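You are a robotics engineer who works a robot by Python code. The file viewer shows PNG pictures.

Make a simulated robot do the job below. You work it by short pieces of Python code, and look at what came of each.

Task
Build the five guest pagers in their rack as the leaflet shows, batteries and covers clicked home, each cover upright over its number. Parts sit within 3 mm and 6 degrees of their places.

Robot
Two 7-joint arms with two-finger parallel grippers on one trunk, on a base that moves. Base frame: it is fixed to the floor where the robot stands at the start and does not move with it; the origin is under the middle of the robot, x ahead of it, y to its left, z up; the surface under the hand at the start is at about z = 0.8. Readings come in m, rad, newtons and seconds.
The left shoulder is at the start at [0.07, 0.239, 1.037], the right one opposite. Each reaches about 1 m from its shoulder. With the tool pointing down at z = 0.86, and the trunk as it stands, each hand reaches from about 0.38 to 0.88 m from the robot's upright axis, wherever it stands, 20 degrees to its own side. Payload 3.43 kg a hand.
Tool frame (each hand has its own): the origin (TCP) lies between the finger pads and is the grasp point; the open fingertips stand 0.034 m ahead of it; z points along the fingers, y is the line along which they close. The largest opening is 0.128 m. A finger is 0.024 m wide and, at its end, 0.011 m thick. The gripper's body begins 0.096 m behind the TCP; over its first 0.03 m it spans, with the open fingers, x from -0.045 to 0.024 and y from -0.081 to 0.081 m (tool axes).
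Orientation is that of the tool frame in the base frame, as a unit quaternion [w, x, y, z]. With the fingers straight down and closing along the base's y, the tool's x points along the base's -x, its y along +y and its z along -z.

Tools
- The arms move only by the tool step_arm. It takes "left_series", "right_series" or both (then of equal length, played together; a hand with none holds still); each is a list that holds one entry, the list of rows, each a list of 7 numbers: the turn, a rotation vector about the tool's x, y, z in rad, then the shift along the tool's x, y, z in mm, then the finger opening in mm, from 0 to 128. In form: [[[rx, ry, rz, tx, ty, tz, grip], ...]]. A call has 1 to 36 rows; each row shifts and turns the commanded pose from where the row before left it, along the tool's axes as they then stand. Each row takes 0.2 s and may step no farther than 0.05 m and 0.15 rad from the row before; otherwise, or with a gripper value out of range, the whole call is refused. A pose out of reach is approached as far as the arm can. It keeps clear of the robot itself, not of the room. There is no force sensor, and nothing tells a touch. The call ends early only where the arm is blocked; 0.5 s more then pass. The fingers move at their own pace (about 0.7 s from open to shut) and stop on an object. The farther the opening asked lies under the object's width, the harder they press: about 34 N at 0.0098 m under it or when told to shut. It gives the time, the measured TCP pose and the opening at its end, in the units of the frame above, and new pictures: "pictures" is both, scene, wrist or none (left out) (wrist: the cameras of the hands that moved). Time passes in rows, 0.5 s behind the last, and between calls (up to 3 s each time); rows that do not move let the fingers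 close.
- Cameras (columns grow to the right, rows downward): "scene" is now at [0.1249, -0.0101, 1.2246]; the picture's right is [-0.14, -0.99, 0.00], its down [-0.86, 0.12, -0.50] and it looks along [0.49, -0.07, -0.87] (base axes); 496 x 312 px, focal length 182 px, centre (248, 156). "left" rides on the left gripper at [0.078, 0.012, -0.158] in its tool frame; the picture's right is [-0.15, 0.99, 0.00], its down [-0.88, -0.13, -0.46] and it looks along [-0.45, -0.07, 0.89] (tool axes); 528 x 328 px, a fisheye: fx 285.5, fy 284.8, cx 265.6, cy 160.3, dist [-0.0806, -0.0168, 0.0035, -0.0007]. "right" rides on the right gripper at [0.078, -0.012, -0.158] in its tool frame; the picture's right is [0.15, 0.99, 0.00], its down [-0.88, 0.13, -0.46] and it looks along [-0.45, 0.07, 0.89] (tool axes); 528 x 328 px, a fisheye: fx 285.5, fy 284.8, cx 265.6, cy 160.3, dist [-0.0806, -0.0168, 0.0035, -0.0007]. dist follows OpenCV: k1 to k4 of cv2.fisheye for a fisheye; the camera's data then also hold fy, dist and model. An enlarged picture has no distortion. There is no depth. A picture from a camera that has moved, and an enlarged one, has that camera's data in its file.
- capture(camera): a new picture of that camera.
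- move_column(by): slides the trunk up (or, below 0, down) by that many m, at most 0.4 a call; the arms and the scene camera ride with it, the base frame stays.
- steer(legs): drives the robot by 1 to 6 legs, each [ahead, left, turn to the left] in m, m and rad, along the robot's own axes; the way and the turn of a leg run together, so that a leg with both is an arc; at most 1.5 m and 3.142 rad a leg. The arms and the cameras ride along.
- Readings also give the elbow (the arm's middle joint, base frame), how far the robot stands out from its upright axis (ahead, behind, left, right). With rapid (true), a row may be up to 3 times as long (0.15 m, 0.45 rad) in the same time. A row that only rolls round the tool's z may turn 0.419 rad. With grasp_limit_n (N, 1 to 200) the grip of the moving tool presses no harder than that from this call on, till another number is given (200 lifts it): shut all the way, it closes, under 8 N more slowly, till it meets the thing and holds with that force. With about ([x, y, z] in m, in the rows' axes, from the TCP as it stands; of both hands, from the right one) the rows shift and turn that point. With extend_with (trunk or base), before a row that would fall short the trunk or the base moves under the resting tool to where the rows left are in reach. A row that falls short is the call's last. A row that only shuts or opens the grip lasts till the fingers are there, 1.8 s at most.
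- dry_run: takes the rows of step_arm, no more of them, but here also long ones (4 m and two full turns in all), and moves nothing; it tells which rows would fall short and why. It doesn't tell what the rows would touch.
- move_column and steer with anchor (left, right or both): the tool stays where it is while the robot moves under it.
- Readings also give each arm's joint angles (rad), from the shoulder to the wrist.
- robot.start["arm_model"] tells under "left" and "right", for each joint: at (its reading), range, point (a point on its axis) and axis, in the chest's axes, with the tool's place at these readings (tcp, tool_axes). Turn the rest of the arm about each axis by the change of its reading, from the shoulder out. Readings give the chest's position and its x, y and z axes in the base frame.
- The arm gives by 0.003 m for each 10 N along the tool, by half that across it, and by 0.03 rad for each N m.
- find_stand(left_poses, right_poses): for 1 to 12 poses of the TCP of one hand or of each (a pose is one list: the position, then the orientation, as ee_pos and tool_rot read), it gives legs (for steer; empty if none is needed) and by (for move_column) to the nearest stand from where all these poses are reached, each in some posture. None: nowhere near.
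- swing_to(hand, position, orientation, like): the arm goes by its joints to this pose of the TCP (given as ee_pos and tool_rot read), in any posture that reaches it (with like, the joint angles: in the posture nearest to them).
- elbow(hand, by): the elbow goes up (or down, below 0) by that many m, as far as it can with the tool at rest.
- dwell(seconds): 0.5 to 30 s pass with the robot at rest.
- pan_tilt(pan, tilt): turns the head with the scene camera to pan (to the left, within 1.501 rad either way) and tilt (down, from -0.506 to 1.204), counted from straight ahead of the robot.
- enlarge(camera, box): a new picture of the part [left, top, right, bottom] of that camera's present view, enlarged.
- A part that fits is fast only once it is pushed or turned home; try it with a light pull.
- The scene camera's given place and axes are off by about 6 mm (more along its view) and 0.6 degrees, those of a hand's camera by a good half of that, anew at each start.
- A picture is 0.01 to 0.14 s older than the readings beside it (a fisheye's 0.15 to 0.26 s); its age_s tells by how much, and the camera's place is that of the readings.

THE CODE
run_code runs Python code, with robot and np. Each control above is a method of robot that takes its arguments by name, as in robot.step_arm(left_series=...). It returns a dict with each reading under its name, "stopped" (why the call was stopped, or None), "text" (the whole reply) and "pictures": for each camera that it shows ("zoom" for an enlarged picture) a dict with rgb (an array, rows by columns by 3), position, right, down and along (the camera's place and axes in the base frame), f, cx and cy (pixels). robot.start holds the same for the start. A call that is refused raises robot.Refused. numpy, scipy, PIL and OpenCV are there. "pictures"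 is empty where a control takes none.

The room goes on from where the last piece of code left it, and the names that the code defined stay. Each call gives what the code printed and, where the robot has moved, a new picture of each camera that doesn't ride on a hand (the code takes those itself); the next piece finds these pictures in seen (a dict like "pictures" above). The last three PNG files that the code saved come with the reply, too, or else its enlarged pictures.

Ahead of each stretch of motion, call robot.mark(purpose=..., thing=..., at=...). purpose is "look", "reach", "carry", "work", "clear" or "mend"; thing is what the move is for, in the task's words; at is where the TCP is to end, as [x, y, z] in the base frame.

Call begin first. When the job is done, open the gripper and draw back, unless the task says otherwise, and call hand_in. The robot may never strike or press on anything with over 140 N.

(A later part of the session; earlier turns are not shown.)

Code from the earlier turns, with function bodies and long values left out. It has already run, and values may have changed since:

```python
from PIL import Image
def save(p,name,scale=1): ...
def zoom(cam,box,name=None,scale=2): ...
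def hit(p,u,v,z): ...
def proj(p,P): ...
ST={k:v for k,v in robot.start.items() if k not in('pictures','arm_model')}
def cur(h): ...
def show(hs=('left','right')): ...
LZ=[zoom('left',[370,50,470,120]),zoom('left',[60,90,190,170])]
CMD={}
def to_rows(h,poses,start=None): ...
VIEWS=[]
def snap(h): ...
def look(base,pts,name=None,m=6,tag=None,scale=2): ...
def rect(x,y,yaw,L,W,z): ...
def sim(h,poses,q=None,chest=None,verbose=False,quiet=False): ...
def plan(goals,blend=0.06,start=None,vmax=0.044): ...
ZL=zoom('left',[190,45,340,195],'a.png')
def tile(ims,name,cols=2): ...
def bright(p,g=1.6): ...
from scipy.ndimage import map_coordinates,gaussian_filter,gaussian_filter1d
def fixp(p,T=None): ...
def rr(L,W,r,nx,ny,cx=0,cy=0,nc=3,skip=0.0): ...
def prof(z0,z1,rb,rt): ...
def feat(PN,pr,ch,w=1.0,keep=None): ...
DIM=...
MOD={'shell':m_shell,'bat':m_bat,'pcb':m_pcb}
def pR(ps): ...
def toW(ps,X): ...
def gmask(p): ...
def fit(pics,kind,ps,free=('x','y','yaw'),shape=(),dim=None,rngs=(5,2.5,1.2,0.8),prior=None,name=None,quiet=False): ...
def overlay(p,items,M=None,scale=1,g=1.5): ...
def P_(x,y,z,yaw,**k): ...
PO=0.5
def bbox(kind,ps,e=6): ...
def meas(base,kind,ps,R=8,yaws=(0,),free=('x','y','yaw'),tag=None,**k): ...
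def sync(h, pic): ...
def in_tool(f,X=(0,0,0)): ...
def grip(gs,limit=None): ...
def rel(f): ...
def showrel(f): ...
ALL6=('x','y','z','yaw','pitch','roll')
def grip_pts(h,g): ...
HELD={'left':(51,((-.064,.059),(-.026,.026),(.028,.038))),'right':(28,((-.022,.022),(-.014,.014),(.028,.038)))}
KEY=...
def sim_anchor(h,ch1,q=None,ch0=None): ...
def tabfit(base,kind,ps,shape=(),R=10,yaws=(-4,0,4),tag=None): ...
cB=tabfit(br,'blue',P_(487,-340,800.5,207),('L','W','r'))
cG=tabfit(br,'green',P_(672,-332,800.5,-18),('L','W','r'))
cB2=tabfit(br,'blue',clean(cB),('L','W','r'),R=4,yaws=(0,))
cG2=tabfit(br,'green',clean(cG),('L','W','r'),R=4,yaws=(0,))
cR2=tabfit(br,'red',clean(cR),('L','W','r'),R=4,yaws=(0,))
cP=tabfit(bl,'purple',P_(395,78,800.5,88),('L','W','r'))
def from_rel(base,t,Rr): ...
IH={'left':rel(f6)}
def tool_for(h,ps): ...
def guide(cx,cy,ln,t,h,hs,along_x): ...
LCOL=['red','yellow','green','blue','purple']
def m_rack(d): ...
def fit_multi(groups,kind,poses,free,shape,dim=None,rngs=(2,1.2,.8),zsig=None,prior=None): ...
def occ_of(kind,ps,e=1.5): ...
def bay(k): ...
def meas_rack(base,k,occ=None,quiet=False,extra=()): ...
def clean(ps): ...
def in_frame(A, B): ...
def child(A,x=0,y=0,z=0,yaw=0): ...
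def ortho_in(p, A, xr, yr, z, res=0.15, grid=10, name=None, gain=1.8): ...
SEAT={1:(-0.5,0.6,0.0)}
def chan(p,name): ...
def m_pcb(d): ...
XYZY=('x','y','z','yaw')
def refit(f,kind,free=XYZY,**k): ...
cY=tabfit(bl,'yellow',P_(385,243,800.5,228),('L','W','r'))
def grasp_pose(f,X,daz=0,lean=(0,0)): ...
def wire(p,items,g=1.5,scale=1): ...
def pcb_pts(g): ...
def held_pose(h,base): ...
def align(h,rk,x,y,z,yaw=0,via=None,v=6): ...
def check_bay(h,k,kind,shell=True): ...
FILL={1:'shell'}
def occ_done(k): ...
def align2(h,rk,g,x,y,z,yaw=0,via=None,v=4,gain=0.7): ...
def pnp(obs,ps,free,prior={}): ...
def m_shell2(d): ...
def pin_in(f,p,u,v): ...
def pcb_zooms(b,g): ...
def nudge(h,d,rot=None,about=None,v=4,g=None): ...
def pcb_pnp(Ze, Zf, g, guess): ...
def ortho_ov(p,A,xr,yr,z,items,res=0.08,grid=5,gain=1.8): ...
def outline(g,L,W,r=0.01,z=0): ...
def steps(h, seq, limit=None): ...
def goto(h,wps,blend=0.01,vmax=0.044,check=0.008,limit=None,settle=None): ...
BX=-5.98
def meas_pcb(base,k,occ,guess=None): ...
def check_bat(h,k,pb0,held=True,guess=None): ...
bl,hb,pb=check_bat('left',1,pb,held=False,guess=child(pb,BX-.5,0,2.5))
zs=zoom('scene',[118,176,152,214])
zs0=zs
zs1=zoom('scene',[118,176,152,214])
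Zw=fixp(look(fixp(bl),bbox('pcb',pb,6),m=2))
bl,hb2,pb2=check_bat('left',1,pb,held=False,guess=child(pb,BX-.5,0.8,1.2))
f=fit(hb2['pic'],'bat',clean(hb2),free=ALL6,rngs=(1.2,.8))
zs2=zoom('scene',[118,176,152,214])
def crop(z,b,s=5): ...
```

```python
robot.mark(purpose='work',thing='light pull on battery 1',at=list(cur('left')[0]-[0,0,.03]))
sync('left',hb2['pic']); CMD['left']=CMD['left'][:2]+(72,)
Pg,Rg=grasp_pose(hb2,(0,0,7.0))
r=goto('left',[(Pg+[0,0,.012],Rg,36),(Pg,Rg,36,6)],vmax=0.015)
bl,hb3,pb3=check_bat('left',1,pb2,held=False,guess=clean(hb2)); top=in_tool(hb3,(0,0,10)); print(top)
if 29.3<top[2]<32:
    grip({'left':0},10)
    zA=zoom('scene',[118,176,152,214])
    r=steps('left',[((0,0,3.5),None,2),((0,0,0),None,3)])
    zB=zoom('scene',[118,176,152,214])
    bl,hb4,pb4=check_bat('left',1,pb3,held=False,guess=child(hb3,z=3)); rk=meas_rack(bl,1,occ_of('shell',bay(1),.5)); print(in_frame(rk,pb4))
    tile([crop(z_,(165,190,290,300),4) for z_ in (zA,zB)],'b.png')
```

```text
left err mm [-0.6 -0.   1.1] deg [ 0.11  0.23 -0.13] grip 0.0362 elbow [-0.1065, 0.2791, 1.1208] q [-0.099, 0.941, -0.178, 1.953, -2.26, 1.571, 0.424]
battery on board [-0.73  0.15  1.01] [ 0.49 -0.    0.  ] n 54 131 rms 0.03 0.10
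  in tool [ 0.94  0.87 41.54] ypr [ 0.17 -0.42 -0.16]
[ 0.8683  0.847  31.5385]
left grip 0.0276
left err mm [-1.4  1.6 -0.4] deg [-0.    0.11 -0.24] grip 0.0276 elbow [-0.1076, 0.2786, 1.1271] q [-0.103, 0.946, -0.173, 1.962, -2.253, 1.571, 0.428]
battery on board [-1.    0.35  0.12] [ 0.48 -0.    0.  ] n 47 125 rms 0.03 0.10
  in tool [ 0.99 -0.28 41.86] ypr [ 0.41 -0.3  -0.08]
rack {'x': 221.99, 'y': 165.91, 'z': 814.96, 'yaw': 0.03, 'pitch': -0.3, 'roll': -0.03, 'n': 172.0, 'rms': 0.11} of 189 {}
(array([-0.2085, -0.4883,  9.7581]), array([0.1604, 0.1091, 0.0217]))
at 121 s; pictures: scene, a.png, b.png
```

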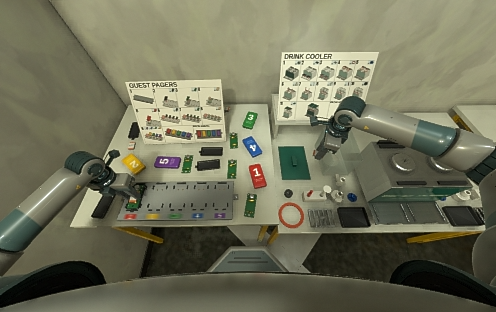

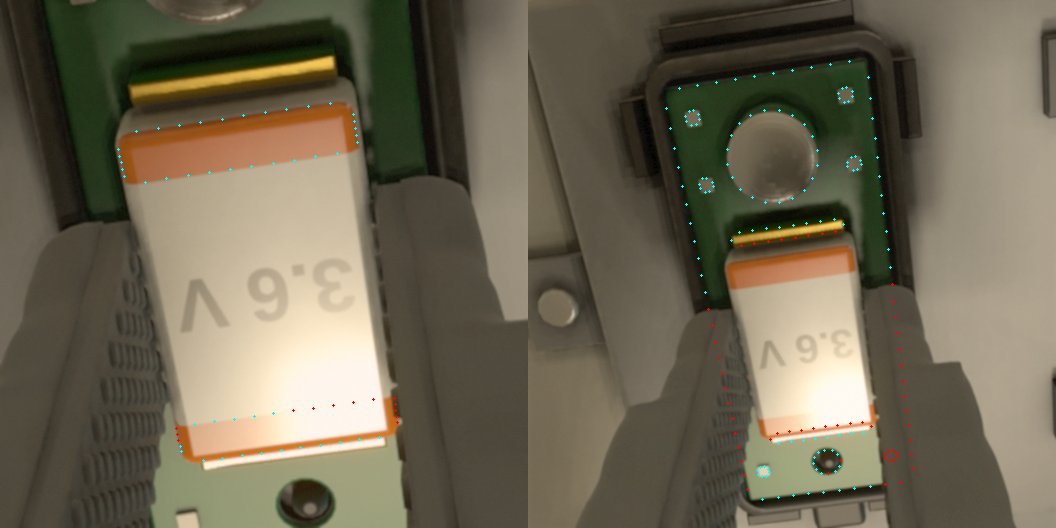

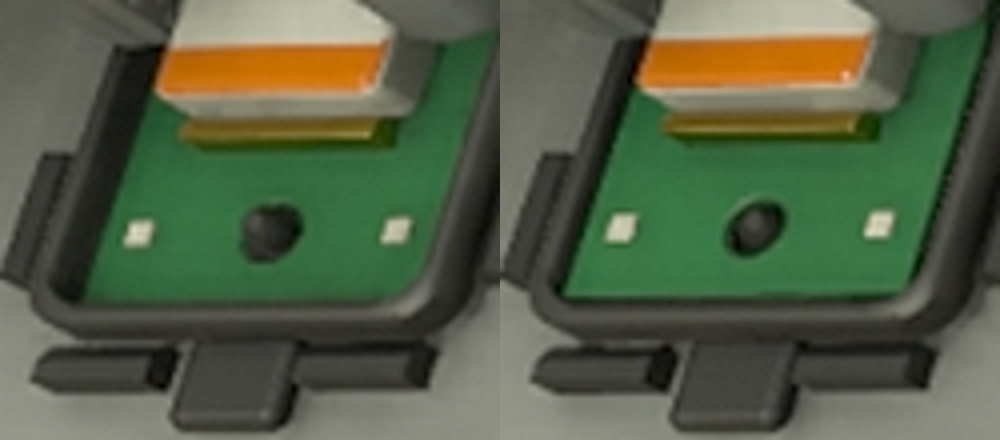

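```python
r=steps('left',[((0,0,-3.6),None,2),((0,0,0),None,2)])
robot.mark(purpose='clear',thing='battery 1',at=list(cur('left')[0]+[0,0,.02]))
r=steps('left',[((0,0,0),None,3,36)])
bl,hb5,pb5=check_bat('left',1,pb3,held=False,guess=clean(hb3)); rk=meas_rack(bl,1,occ_of('shell',bay(1),.5)); print(in_frame(rk,pb5))
Zw=fixp(look(fixp(bl),bbox('shell',bay(1),8),m=2))
ortho_ov(Zw,rk,(-72,68),(-38,38),10.8,[(outline(rk,104.5,45,3.2),(255,0,0)),(outline(rk,109.4,50.8,5.8),(255,255,0))],0.14,10).save('b.png')
FILL[1]='bat'
CMD['left']=cur('left')+(36,); P0,R0_=CMD['left'][:2]
cR0=P_(322,-353.2,800,13.0)
Pg,Rg=grasp_pose(cR0,(0,0,8))
wps=[(P0+[0,0,.035],R0_,45),(Pg+[-0.01,0.04,.06],Rg,76),(Pg+[0,0,.032],Rg,76)]
PL=plan({'left':wps},0.03); _=sim('left',PL['left']); print(robot.dry_run(left_series=[to_rows('left',PL['left'])])['text'])
```

```text
left err mm [-1.7 -0.3  1.3] deg [-0.    0.11 -0.24] grip 0.0276 elbow [-0.106, 0.277, 1.1218] q [-0.101, 0.941, -0.178, 1.957, -2.26, 1.567, 0.426]
left err mm [-2.2 -1.3 -0.1] deg [ 0.11  0.23 -0.13] grip 0.0364 elbow [-0.1044, 0.2775, 1.1225] q [-0.099, 0.941, -0.18, 1.953, -2.26, 1.566, 0.424]
battery on board [-0.71  0.17  1.09] [ 0.51 -0.    0.  ] n 54 132 rms 0.03 0.11
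  in tool [ 1.34 -0.01 40.36] ypr [ 0.4  -0.44 -0.11]
rack {'x': 221.66, 'y': 165.19, 'z': 814.6, 'yaw': 0.02, 'pitch': -0.17, 'roll': 0.01, 'n': 186.0, 'rms': 0.13} of 215 {}
(array([-0.2213, -1.3166,  6.3137]), array([ 0.1384, -0.0191, -0.0241]))
left 16 rows; min {'back': 401, 'left': 78, 'leafA': 297, 'leafG': 222, 'table': 188} err 0.0000 limit 0.36 end q [ 0.91  0.17 -1.42  1.58 -2.22  1.6   1.59] sw 63 elbow [ 0.227 -0.028  1.122]
every row is in reach
at 123 s; pictures: scene, a.png, b.png
```

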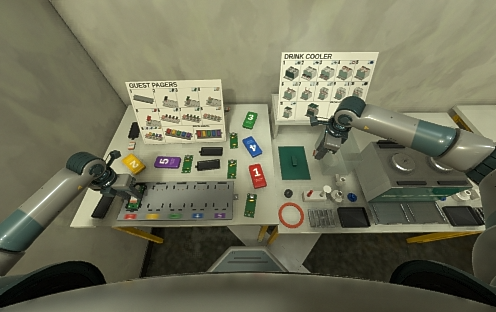

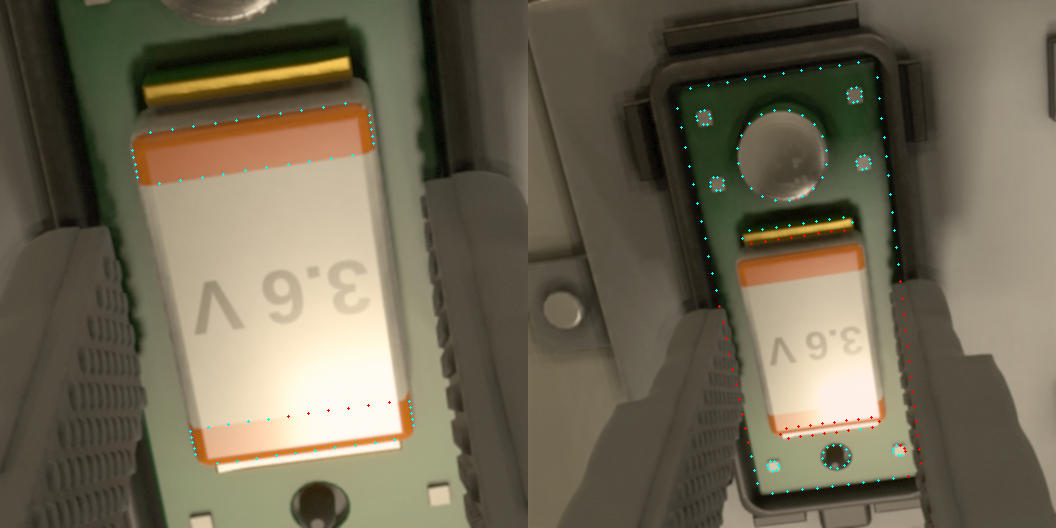

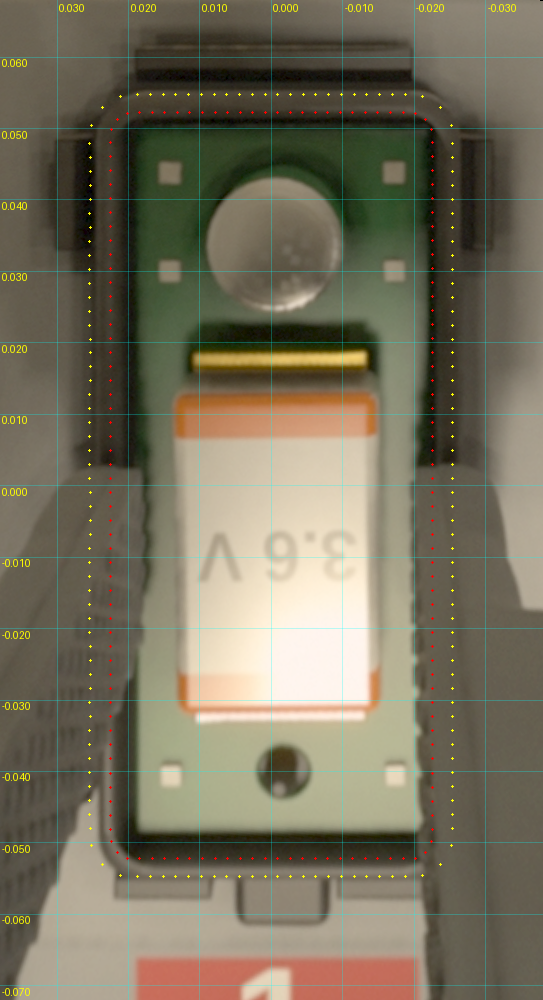

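```python
SEAT[1]=(-0.7,-1.0,0.0)
robot.mark(purpose='reach',thing='red cover',at=list(Pg))
r=goto('left',wps,blend=0.03)
bl=snap('left'); save(bl,'b.png',2)
DIM['cover'].update(L=115,W=56,r=7.5)
cR=meas(bl,'red',cR0,R=6,yaws=(-2,0,2)); cRs=fit(cR['pic'],'red',clean(cR),shape=('L','W','r'),rngs=(2,1.2,.8))
save(bright(cR['pic'],1.4),'a.png',2); cRs['img'].save('c.png')
```

```text
left err mm [1.7 0.1 0.6] deg [ 0.48 -0.18 -0.03] grip 0.0757 elbow [0.2045, -0.0358, 1.0916] q [0.812, 0.147, -1.285, 1.592, -2.33, 1.698, 1.518]
red {'x': 321.54, 'y': -352.02, 'z': 800.0, 'yaw': 13.05, 'n': 55.0, 'rms': 0.47} of 112 {}
red {'x': 321.19, 'y': -352.36, 'z': 800.0, 'yaw': 13.04, 'n': 108.0, 'rms': 0.05} of 111 {'L': 114.1, 'W': 56.6, 'r': 8.43}
at 128 s; pictures: scene, b.png, a.png, c.png
```

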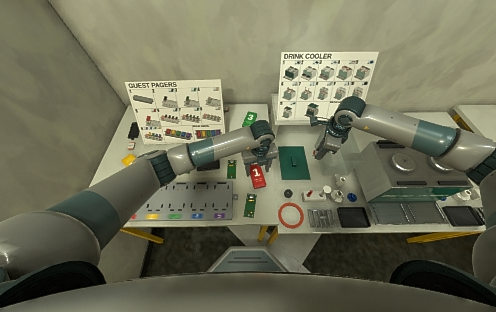

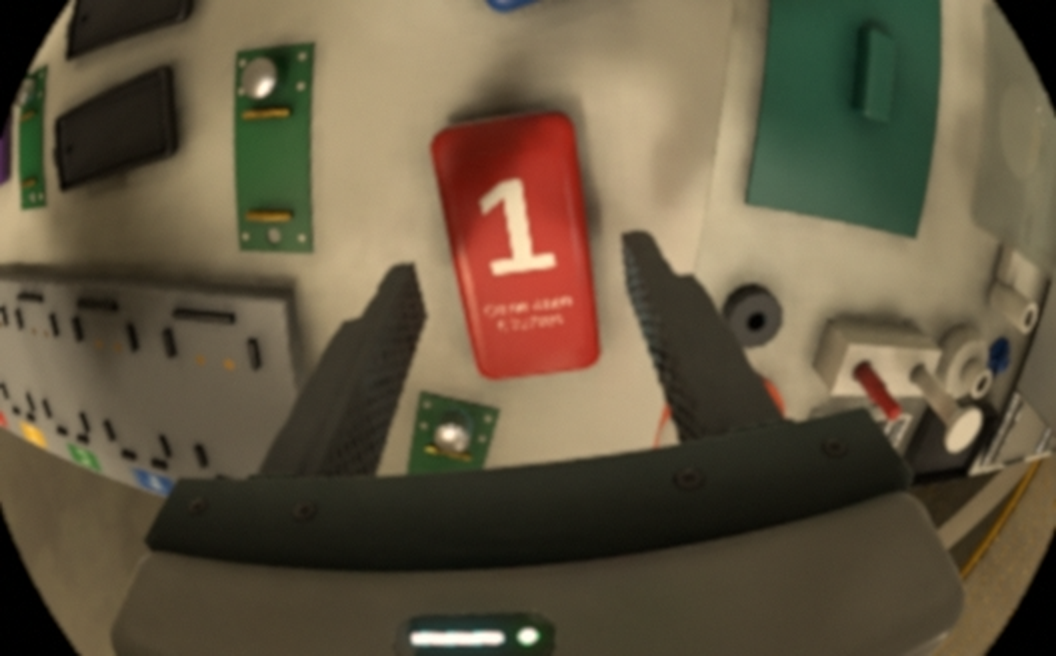

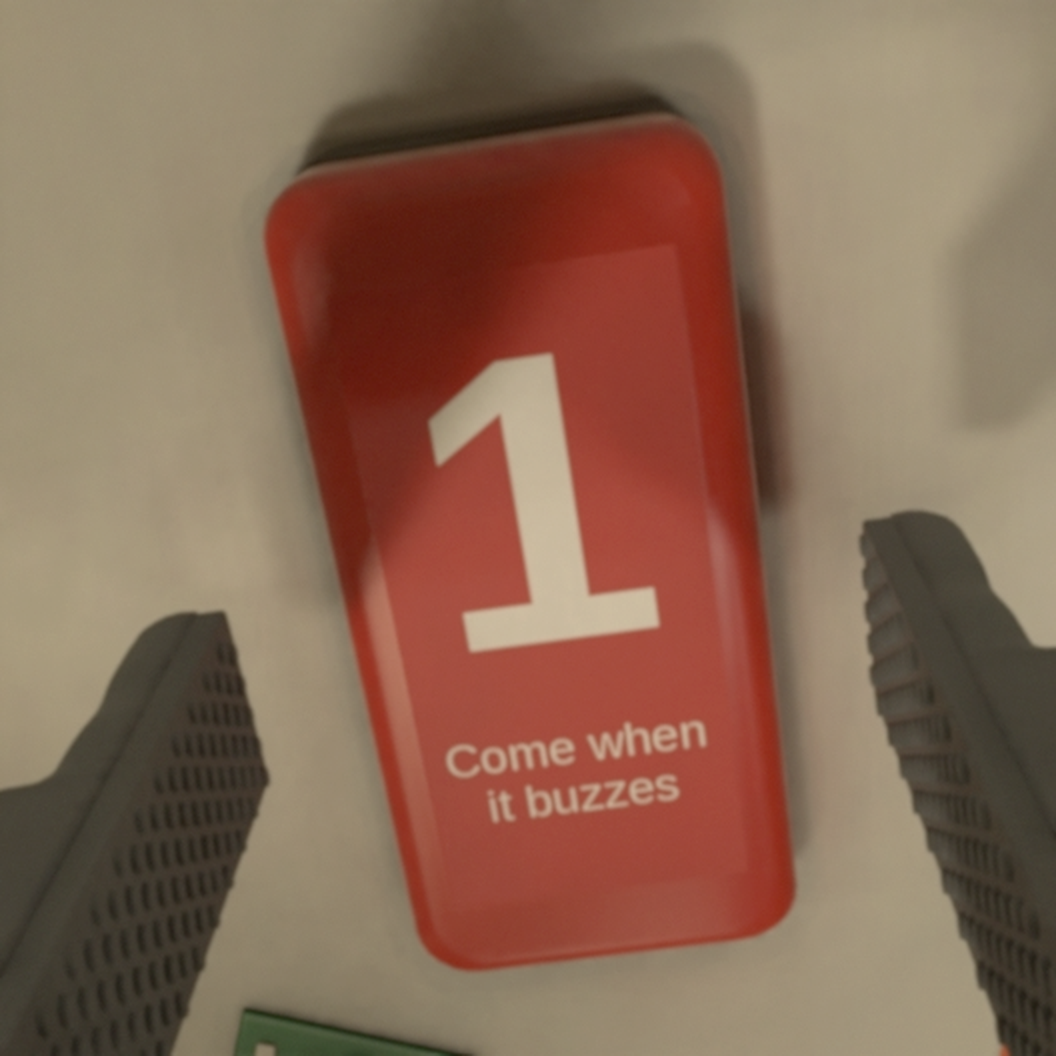

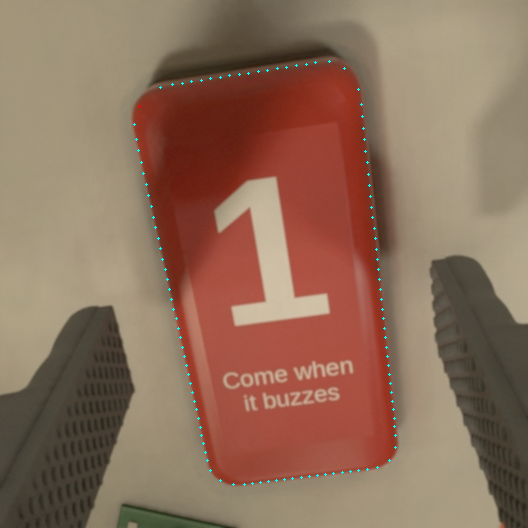

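```python
import inspect
def match(p,F,ps,rng_mm,minq=0.25):
    out=[]; H,W=p['rgb'].shape[:2]; mask=gmask(p); Rm=pR(ps).as_matrix()
    for f in F:
        if len(f['X'])==0: out.append(None); continue
        Xw=toW(ps,f['X']); uv=proj(p,Xw); mid=Xw[:,len(Xw[0])//2]; N3=np.c_[f['N'],np.zeros(len(mid))]@Rm.T; T3=np.cross(N3,Rm[:,2])
        u0=proj(p,mid); t=proj(p,mid+T3*1e-3)-u0; nn=proj(p,mid+N3*1e-3)-u0; n=np.c_[t[:,1],-t[:,0]]; n/=np.linalg.norm(n,axis=1)[:,None]; n*=np.sign((n*nn).sum(1))[:,None]
        ext=(uv*n[:,None,:]).sum(-1); drop=np.zeros(len(mid),bool)
        if f.get('graze'):
            v=p['position']-mid; c_=(v*N3).sum(1)/np.linalg.norm(v,axis=1); ext[c_<0.17,:7]=-1e9; drop=(c_>=0.17)&(c_<0.4)
        k=np.argmax(ext,1); u=uv[np.arange(len(k)),k]; sc=np.abs((nn*n).sum(1)); t/=np.linalg.norm(t,axis=1)[:,None]
        Rp=max(2.5,min(rng_mm,f.get('maxr',99))*np.median(sc)); d=np.arange(-Rp-1.5,Rp+1.51,0.25); c=chan(p,f['ch']); pr=0
        for o in (-1.5,0,1.5):
            S=u[:,None,:]+n[:,None,:]*d[None,:,None]+o*t[:,None,:]; pr=pr+map_coordinates(c,[S[...,1]-PO,S[...,0]-PO],order=1,mode='nearest')/3
        bad=map_coordinates(mask,[S[...,1],S[...,0]],order=0,mode='constant',cval=1)>0
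        g=-gaussian_filter1d(pr,3,axis=1,order=1)*4; g[:,:6]=0; g[:,-6:]=0; j=np.argmax(g*np.exp(-0.5*(d/(1.5*Rp))**2),1); q=g[np.arange(len(j)),j]
        wgt=np.maximum(g-0.6*q[:,None],0)*(np.abs(d[None,:]-d[j][:,None])<2.5); dd=(wgt*d).sum(1)/np.maximum(wgt.sum(1),1e-9)
        ok=~bad[:,len(d)//2]&~bad[np.arange(len(j)),j]&(j>6)&(j<len(d)-7)&(q>0.004)&~drop
        if ok.any(): ok&=q>minq*np.percentile(q[ok],70)
        out.append((k,u+n*dd[:,None],n,sc,ok))
    return out
def m_cover(col): return lambda d:[dict(feat(rr(d['L'],d['W'],d['r'],34,16),prof(0,d['H'],d['rb'],d['rt']),col),graze=1)]
for c in LCOL: MOD[c]=m_cover(c)
blf=fixp(bl)
p3b=meas(bl,'pcb',P_(362,-236,800,0),R=5,free=XYZY); p5c=meas(bl,'pcb',P_(187,-320,800,-9.9),R=5,free=XYZY)
cB3=meas(bl,'blue',P_(487,-334,800,207.3),R=4)
GG=[('red',cR),('red',cR2),('blue',cB),('blue',cB2),('green',cG),('green',cG2),('purple',cP),('yellow',cY),('blue',cB3)]
ps_,dm=fit_multi([[g['pic']] for k,g in GG],[k for k,g in GG],[{**clean(g),'z':800.} for k,g in GG],XYZY,('L','W','H','r','rt'),dim=DIM['cover'],rngs=(2.5,1.5,1,.8),zsig={'z':.3})
tile([overlay(g['pic'],[(k,p,dm)]) for (k,g),p in list(zip(GG,ps_))[4:8]],'a.png')
for zt in (14,16,18,20): print(zt,[in_frame(ps_[0],P_(*(hit(cR['pic'],u/2,v/2,(ps_[0]['z']+zt)/1000)*1000),0))[0][:2].round(1) for u,v in ((676,245),(748,873),(440,907))])
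```

```text
pcb {'x': 361.52, 'y': -234.8, 'z': 799.36, 'yaw': 0.07, 'n': 92.0, 'rms': 0.08} of 115 {}
pcb {'x': 186.28, 'y': -318.81, 'z': 798.48, 'yaw': -9.73, 'n': 54.0, 'rms': 0.09} of 54 {}
blue {'x': 484.2, 'y': -332.34, 'z': 800.0, 'yaw': 207.38, 'n': 34.0, 'rms': 0.02} of 36 {}
{'x': 320.25, 'y': -352.18, 'z': 798.51, 'yaw': 13.04}
{'x': 321.01, 'y': -353.04, 'z': 800.09, 'yaw': 13.06}
{'x': 486.56, 'y': -334.22, 'z': 800.51, 'yaw': 207.3}
{'x': 486.35, 'y': -332.99, 'z': 800.06, 'yaw': 207.46}
{'x': 667.44, 'y': -326.86, 'z': 800.08, 'yaw': -17.85}
{'x': 669.08, 'y': -325.12, 'z': 797.71, 'yaw': -17.67}
{'x': 397.14, 'y': 78.22, 'z': 798.64, 'yaw': 87.0}
{'x': 389.44, 'y': 237.77, 'z': 797.11, 'yaw': 230.05}
{'x': 485.95, 'y': -332.39, 'z': 799.8, 'yaw': 207.36}
{'L': 117.17, 'W': 58.03, 'H': 20.01, 'r': 8.1, 'rt': 10.2} rms 0.047571472752672296 783
14 [array([ 44.5, -22.5]), array([-46.5, -22.2]), array([-45.8,  24.2])]
16 [array([ 44.8, -22.4]), array([-45.3, -22.1]), array([-44.7,  23.9])]
18 [array([ 45.2, -22.4]), array([-44.2, -22.1]), array([-43.5,  23.5])]
20 [array([ 45.5, -22.4]), array([-43., -22.]), array([-42.4,  23.1])]
at 128 s; pictures: a.png
```

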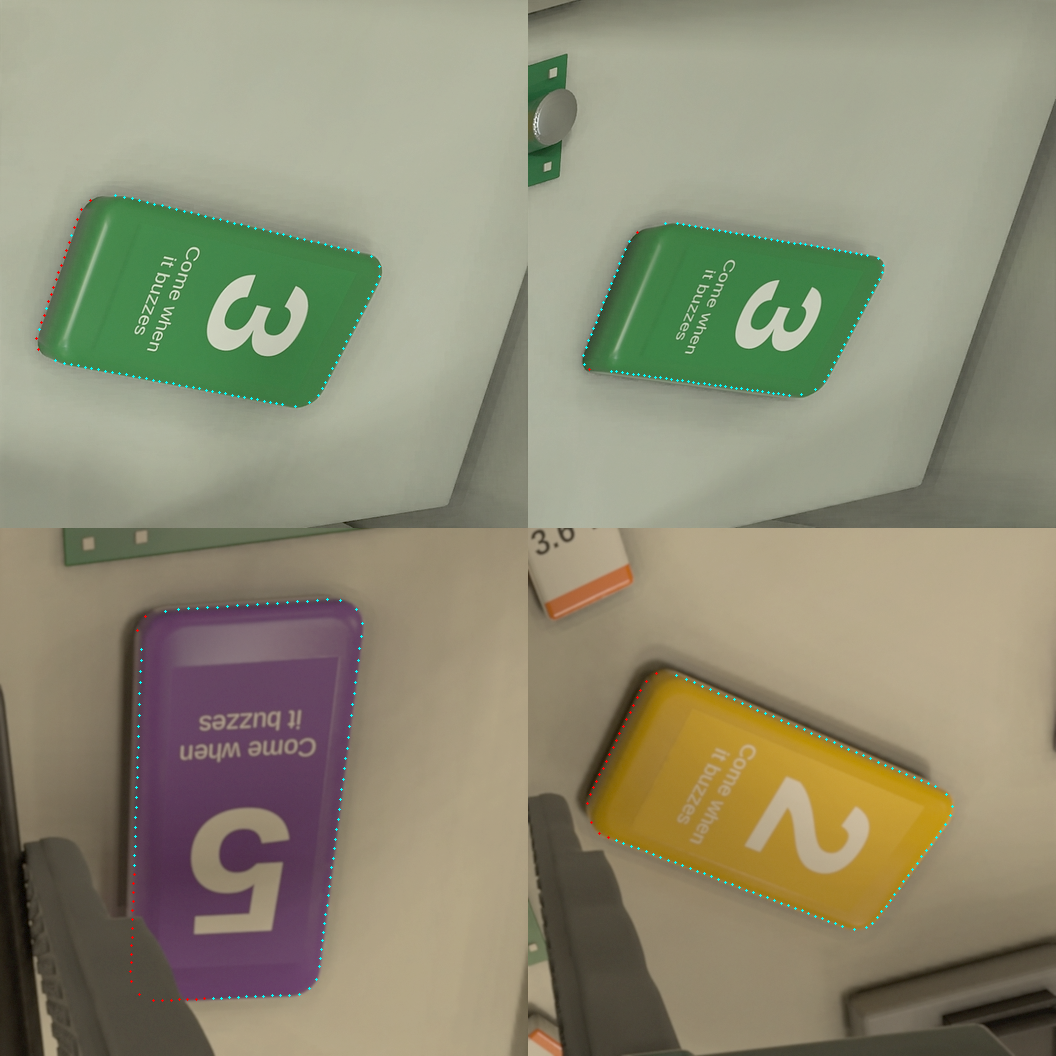

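```python
import inspect
show()
bl=snap('left'); save(bl,'a.png',2)
sc=robot.capture(camera='scene')['pictures']['scene']; save(sc,'b.png',2)
cR=meas(bl,'red',clean(cR),R=2,free=('x','y','yaw')); cR['img'].save('c.png')
print(clean(cR))
```

```text
left [ 0.3237 -0.3531  0.8746] cam az 13.0 z [ 0.0031  0.0084 -1.    ] grip 0.0757 elbow [0.2045, -0.0358, 1.0916] q [0.812, 0.147, -1.285, 1.592, -2.33, 1.698, 1.518]
right [ 0.3636 -0.6108  0.9466] cam az 69.9 z [ 0.0859 -0.0009 -0.9963] grip 0.0273 elbow [0.121, -0.8639, 1.2216] q [0.969, 0.909, -1.297, 1.906, -2.056, 1.438, -0.257]
t 128.3 base [-0.1852, -0.3045, -0.011] chest [-0.1822, -0.3052, 1.3818] out [0.614, 0.299, 0.34, 0.64]
red {'x': 321.85, 'y': -352.18, 'z': 800.0, 'yaw': 13.44, 'n': 64.0, 'rms': 0.34} of 112 {}
{'x': np.float64(321.8546756530897), 'y': np.float64(-352.1814784048927), 'z': 800, 'yaw': np.float64(13.443863807179344)}
at 128 s; pictures: a.png, b.png, c.png
```

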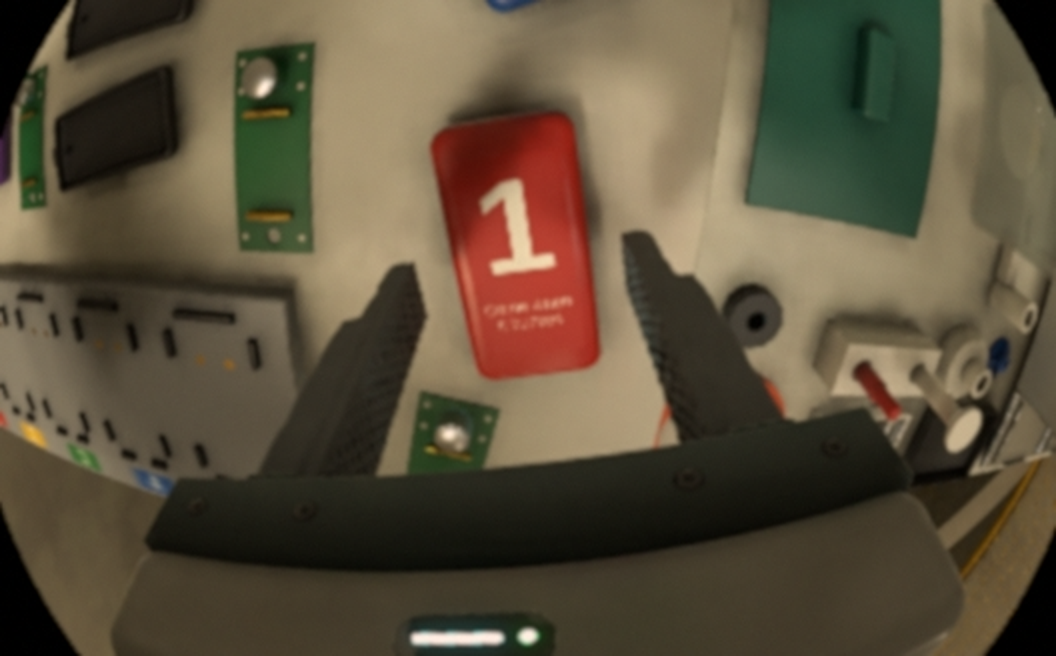

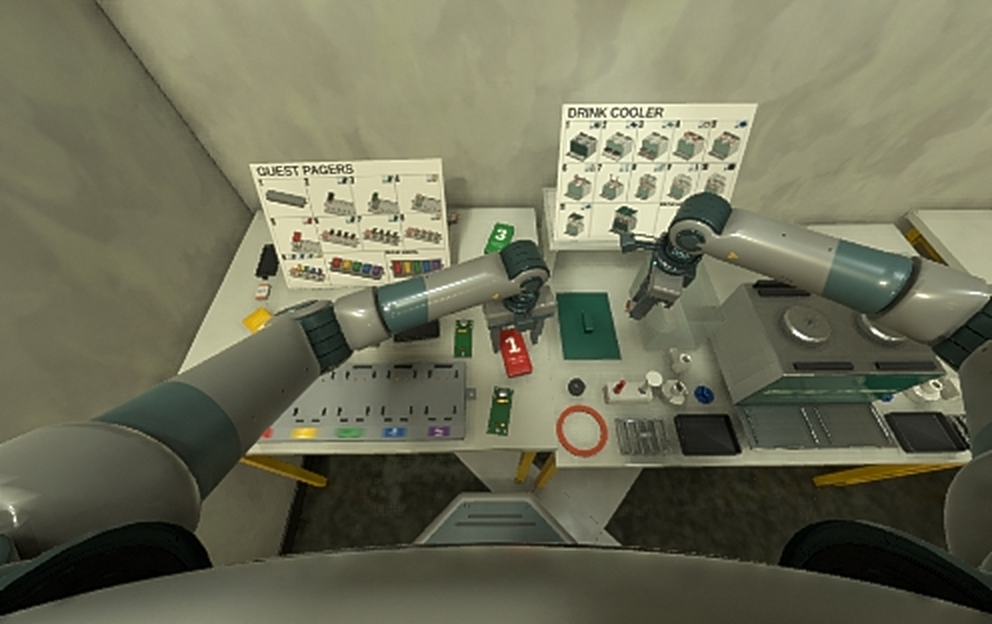

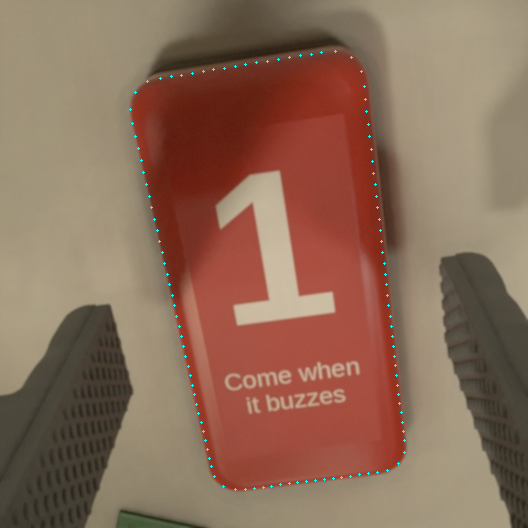

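```python
a=zoom('scene',[140,104,166,130]); b=zoom('scene',[140,124,200,144]); c=zoom('scene',[190,120,225,143])
tile([a,b,c],'a.png',2)
print([ (v.get('tag'),v['t']) for v in VIEWS if v.get('tag') in ('leaf','leaflet')][:10]); print(type(LZ),type(ZL), type(KEY))
import os; print([f for f in os.listdir('.') if f.endswith('.png')])
```

```text
[]
<class 'list'> <class 'dict'> <class 'dict'>
['r.png', 'leaf.png', 'a.png', 'c.png', 'l.png', 'b.png']
at 128 s; pictures: a.png
```

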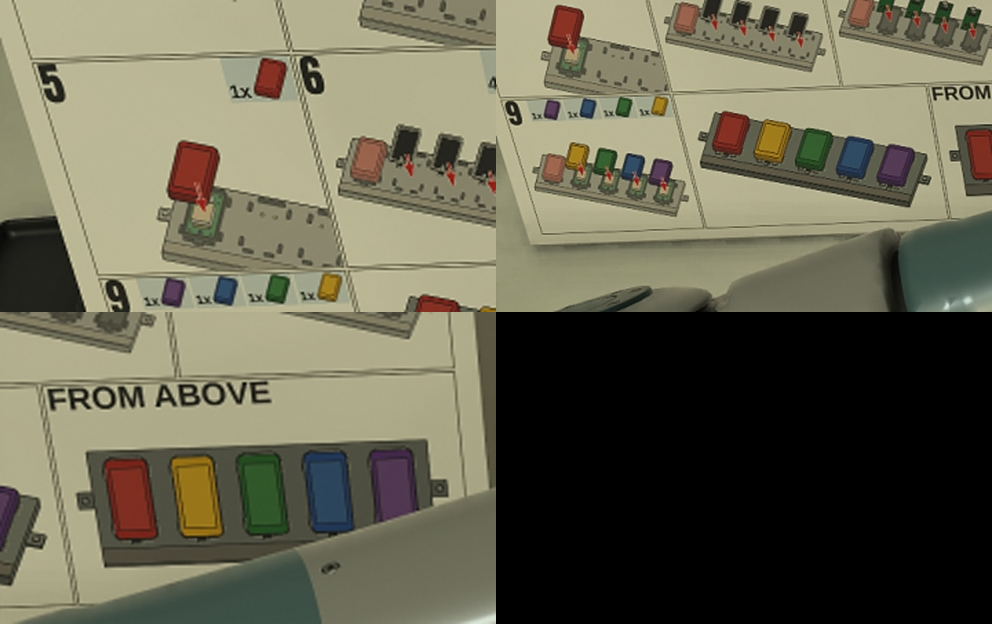

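```python
sync('left',cR['pic'])
f=dict(clean(cR),x=321.5,z=799.5,yaw=13.3)
Pg,Rg=grasp_pose(f,(0,0,4.5)); print(Pg,CMD['left'][0])
robot.mark(purpose='reach',thing='red cover 1',at=[float(v) for v in Pg])
r=goto('left',[(Pg,Rg,72,12)],settle=1)
r=grip({'left':0},limit=30)
bl=snap('left'); hC=meas(bl,'red',clean(cR),R=2,free=XYZY); showrel(hC); tile([hC['img'],Image.fromarray(bl['rgb'])],'a.png')
```

```text
[ 0.3215 -0.3522  0.838 ] [ 0.3235 -0.3532  0.8739]
left err mm [ 0.3  2.8 -1. ] deg [-0.48  0.17 -0.2 ] grip 0.0717 elbow [0.1912, -0.0356, 1.079] q [0.775, 0.152, -1.302, 1.527, -2.36, 1.613, 1.482]
left grip 0.0576
red {'x': 320.82, 'y': -349.94, 'z': 802.19, 'yaw': 13.12, 'n': 81.0, 'rms': 0.16} of 86 {}
  in tool [-0.51  0.09 35.56] ypr [ 0.03 -0.29  0.26]
at 131 s; pictures: scene, a.png
```

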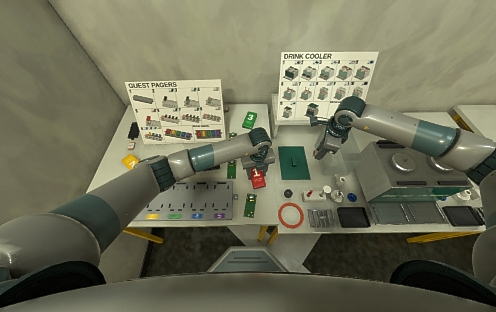

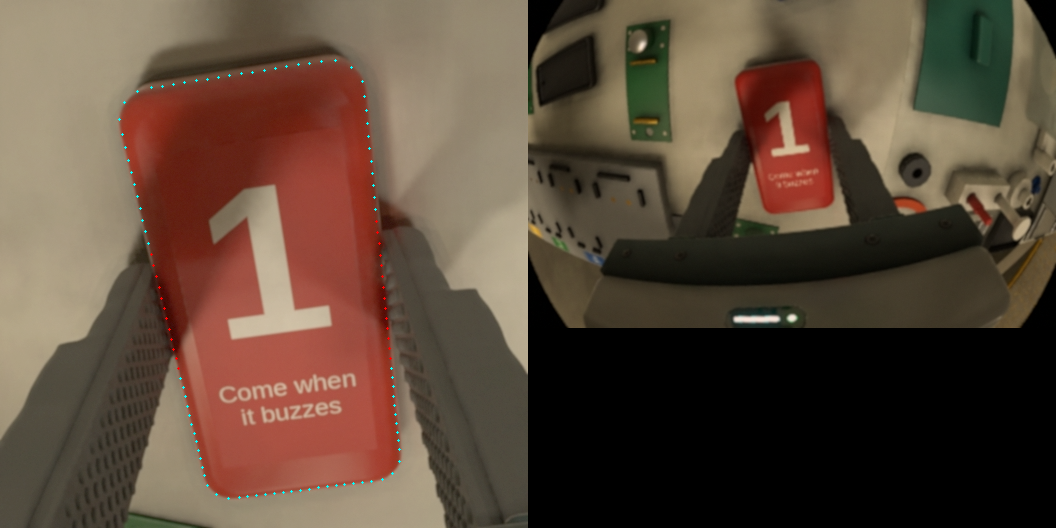

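```python
bf=fixp(bl); g0=dict(clean(hC),z=799.5)
ze=fixp(look(bf,toW(g0,[[a,b_,c] for a in (40,68) for b_ in (-33,33) for c in (0,18)]),m=1,tag='covend'))
zf=fixp(look(bf,toW(g0,[[a,b_,c] for a in (-40,-68) for b_ in (-33,33) for c in (0,18)]),m=1,tag='covend'))
tile([Image.fromarray(bright(ze,1.6)['rgb']).resize((ze['rgb'].shape[1]*2,ze['rgb'].shape[0]*2),Image.BICUBIC),Image.fromarray(bright(zf,1.6)['rgb']).resize((zf['rgb'].shape[1]*2,zf['rgb'].shape[0]*2),Image.BICUBIC)],'a.png',1)
P,R=bf['T']; print(P,R.inv().apply(bf['position']-P))
A=P_(P[0]*1000,P[1]*1000,799.5,g0['yaw'])
I1=ortho_in(ze,A,(45,70),(-35,35),0,0.07,5,None,1.8); I1.save('b.png')
I2=ortho_in(hC['pic'],A,(-65,65),(-35,35),20,0.12,5,None,1.5); I2.save('c.png')
```

```text
[ 0.3214 -0.3495  0.8377] [ 0.0795  0.0148 -0.1608]
at 131 s; pictures: b.png, c.png
```

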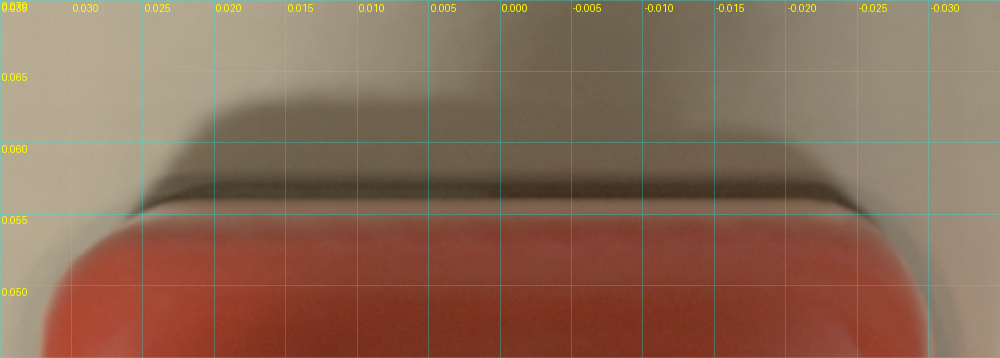

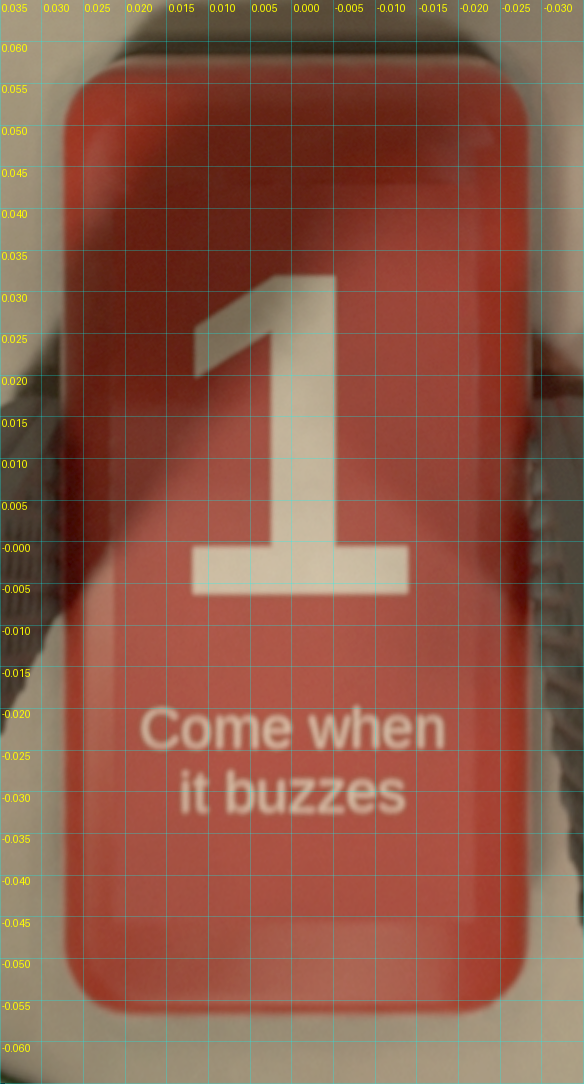

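```python
for k in ('cover','red','yellow','green','blue','purple'): DIM[k]=dict(L=116.3,W=58,H=18.3,r=8,rb=0.3,rt=4.6)
hC=refit(hC,'red'); showrel(hC); hC['img'].save('a.png')
print(in_frame(A,hC))
IH['left']=rel(hC); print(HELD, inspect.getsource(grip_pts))
```

```text
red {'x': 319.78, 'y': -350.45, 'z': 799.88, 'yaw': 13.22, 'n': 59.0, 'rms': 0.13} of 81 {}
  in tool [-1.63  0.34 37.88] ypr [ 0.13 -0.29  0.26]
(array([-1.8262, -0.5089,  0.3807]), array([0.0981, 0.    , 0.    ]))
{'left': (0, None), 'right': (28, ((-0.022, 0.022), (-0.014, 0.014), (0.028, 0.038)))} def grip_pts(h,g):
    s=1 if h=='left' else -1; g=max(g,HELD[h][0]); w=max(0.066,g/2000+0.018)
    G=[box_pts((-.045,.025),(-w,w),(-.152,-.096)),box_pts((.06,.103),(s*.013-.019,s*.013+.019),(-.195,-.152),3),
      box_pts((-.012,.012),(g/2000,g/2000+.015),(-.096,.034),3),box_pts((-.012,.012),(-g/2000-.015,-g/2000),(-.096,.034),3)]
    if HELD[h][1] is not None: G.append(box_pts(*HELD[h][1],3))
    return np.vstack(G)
at 131 s; pictures: a.png
```

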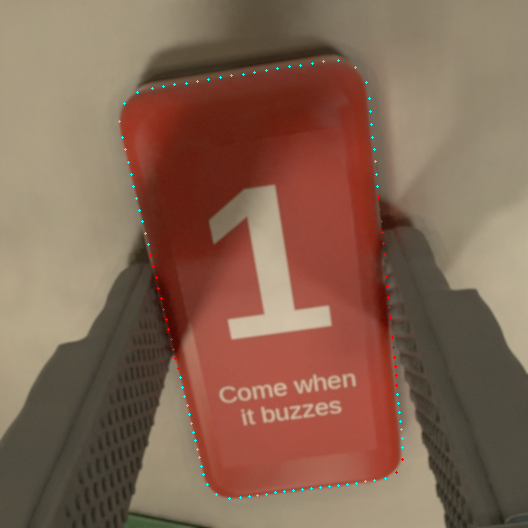

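```python
HELD['left']=(58,((-.06,.058),(-.029,.029),(.019,.038)))
sync('left',hC['pic']); P0,R0_,_=CMD['left']
Pa,Ra=tool_for('left',child(bay(1),-1,-62,32,0))
Pe,Re=tool_for('left',child(bay(1),-0.5,-0.7,6,0))
robot.mark(purpose='carry',thing='red cover 1 to bay 1',at=[float(v) for v in Pe])
r=goto('left',[(P0+[0,0.003,0.05],R0_,0,18),(Pa+[0.01,-0.06,0.005],Ra,0),(Pa,Ra,0,20)],blend=0.03,settle=2)
bl=snap('left'); save(bl,'b.png',2)
hC2=meas(bl,'red',held_pose('left',bl),R=1,free=XYZY); showrel(hC2)
occ=occ_of('red',hC2)
rk=meas_rack(bl,1,occ+occ_of('shell',bay(1)))
bb=dict(bl); bb['occ']=occ+occ_of('bat',child(bay(1),BX,-1.3,6),.5)
pb=meas(bb,'pcb',child(rk,-0.2,-1.3,5.5,0),R=3,free=XYZY,dim=dict(DIM['pcb'],full=1)); print(in_frame(rk,pb))
tile([hC2['img'],rk['img'],pb['img']],'a.png',3)
```

```text
left err mm [-2.6 -3.2  0.4] deg [0.03 0.05 0.13] grip 0.0576 elbow [-0.003, 0.3262, 1.2449] q [0.597, 1.223, -1.183, 2.066, -2.107, 1.251, 0.876]
red {'x': 219.29, 'y': 101.74, 'z': 846.04, 'yaw': 0.23, 'pitch': 0.04, 'roll': 0.06, 'n': 62.0, 'rms': 0.12} of 83 {}
  in tool [-1.69  0.24 38.52] ypr [ 0.16 -0.29  0.26]
rack {'x': 221.8, 'y': 163.89, 'z': 814.92, 'yaw': 0.02, 'pitch': -0.77, 'roll': -0.01, 'n': 44.0, 'rms': 0.07} of 51 {}
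pcb {'x': 221.99, 'y': 161.96, 'z': 821.09, 'yaw': 0.13, 'pitch': -0.77, 'roll': -0.01, 'n': 71.0, 'rms': 0.16} of 71 {}
(array([ 0.2703, -1.9305,  6.1748]), array([ 0.1043, -0.    ,  0.0014]))
at 136 s; pictures: scene, b.png, a.png
```

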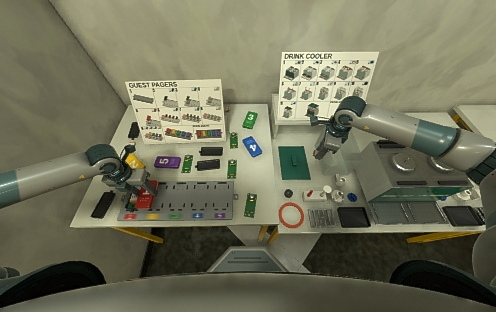

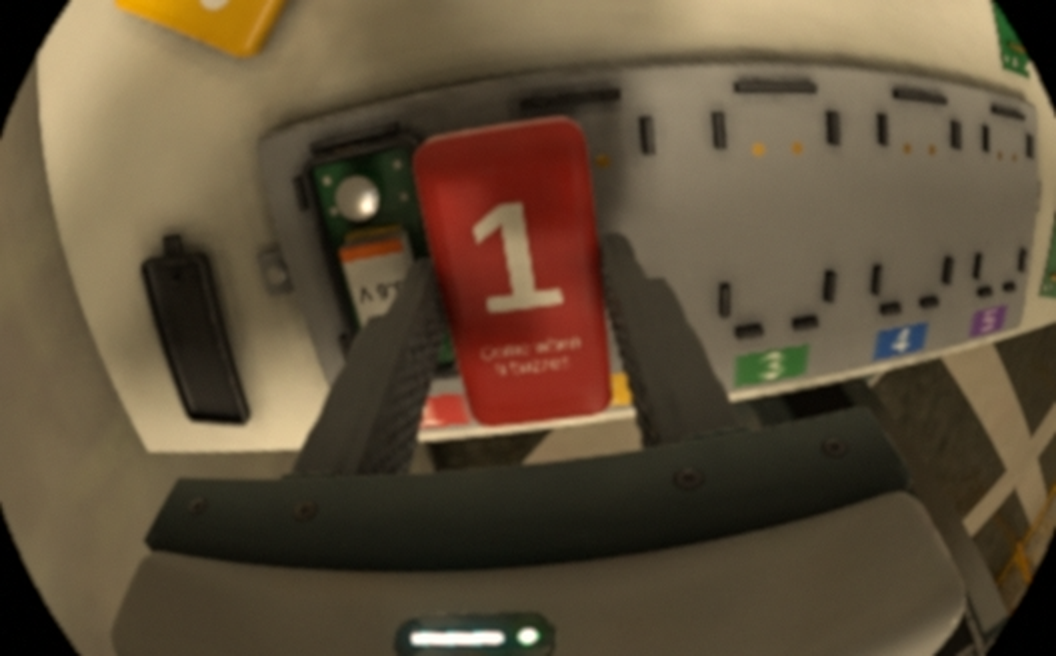

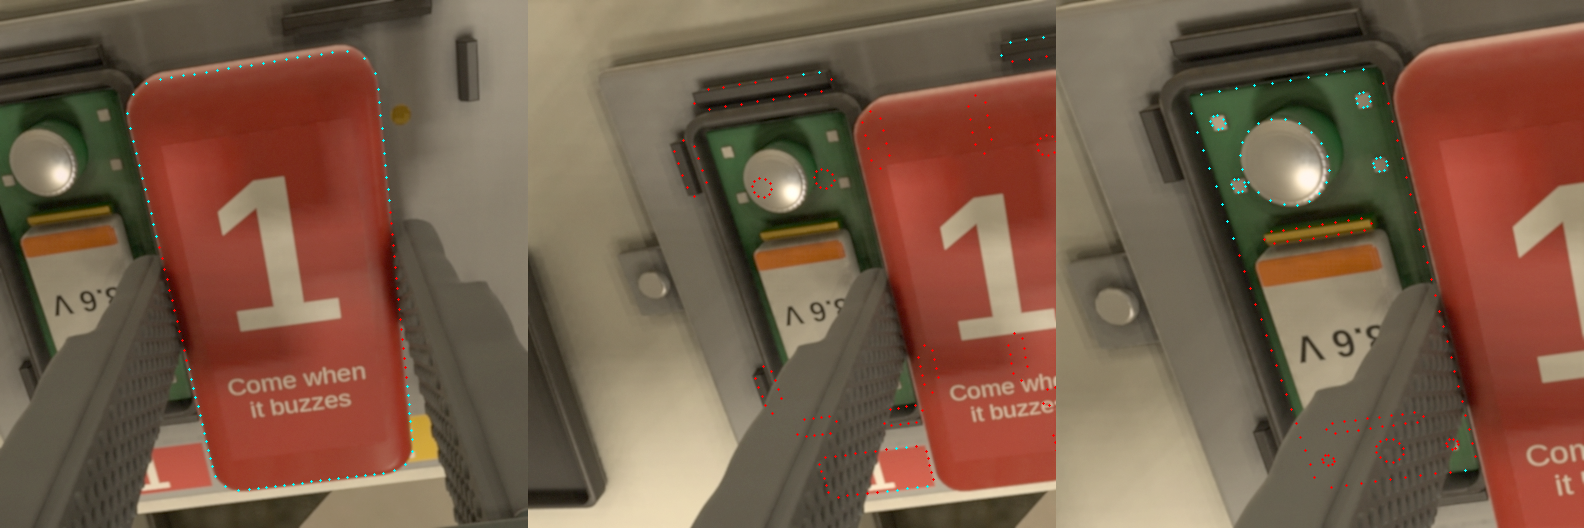

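```python
def meas_rack(base,k,occ=None,quiet=False,extra=(),ks=None):
    bf=fixp(base); b=bay(k); pics=list(extra); ks=list(ks or [j for j in (k-1,k,k+1) if 1<=j<=5]); ki=0
    for j in ks:
        bj=bay(j); z=look(bf,rect(bj['x']/1000-.015,bj['y']/1000,0,0.16,0.075,0.817),m=2,tag='rack')
        if z is not None:
            if j==k: ki=len(pics)
            pics.append(fixp(z))
    pics=[dict(p) for p in pics]
    for p in pics: p['occ']=list(occ or []); p.pop('_mask',None)
    d=dict(DIM['rack'],bays=tuple(ks),ref=k)
    f=fit(pics,'rack',b,dim=d,rngs=(5,3),quiet=True); f=fit(pics,'rack',{**clean(f),'pitch':0.,'roll':0.},free=ALL6,dim=d,rngs=(2,1.2,.8),prior={'pitch':(0,.03),'roll':(0,.03)},quiet=quiet)
    f['pic']=pics[ki]; f['pics']=pics; f['dim']=d; f['img']=overlay(pics[ki],[('rack',f,d)]); return f
rk=meas_rack(bl,1,occ+occ_of('shell',bay(1)),ks=(1,2,3,4))
pb=meas(bb,'pcb',child(rk,-0.2,-1.3,5.5,0),R=3,free=XYZY,dim=dict(DIM['pcb'],full=1)); print('pcb in bay',in_frame(rk,pb)); print('cover',in_frame(rk,hC2))
I=ortho_ov(pb['pic'],rk,(20,70),(-35,35),11.5,[(outline(child(rk,-0.7,-1.0,0),109.4,50.9,5.8,11.5),(0,255,255)),(outline(child(rk,-0.7,-1.0,0),104.5,45,3,11.5),(255,255,0))],0.08,5,2.4); I.save('a.png')
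```

```text
rack {'x': 222.02, 'y': 163.73, 'z': 814.71, 'yaw': 0.05, 'pitch': -0.4, 'roll': -0.02, 'n': 366.0, 'rms': 0.15} of 411 {}
pcb {'x': 221.95, 'y': 162.0, 'z': 821.19, 'yaw': 0.13, 'pitch': -0.4, 'roll': -0.02, 'n': 70.0, 'rms': 0.16} of 70 {}
pcb in bay (array([-0.0171, -1.7262,  6.4734]), array([ 0.0807, -0.    ,  0.0006]))
cover (array([ -2.5644, -61.9982,  31.3219]), array([0.1763, 0.4412, 0.0824]))
at 136 s; pictures: a.png
```

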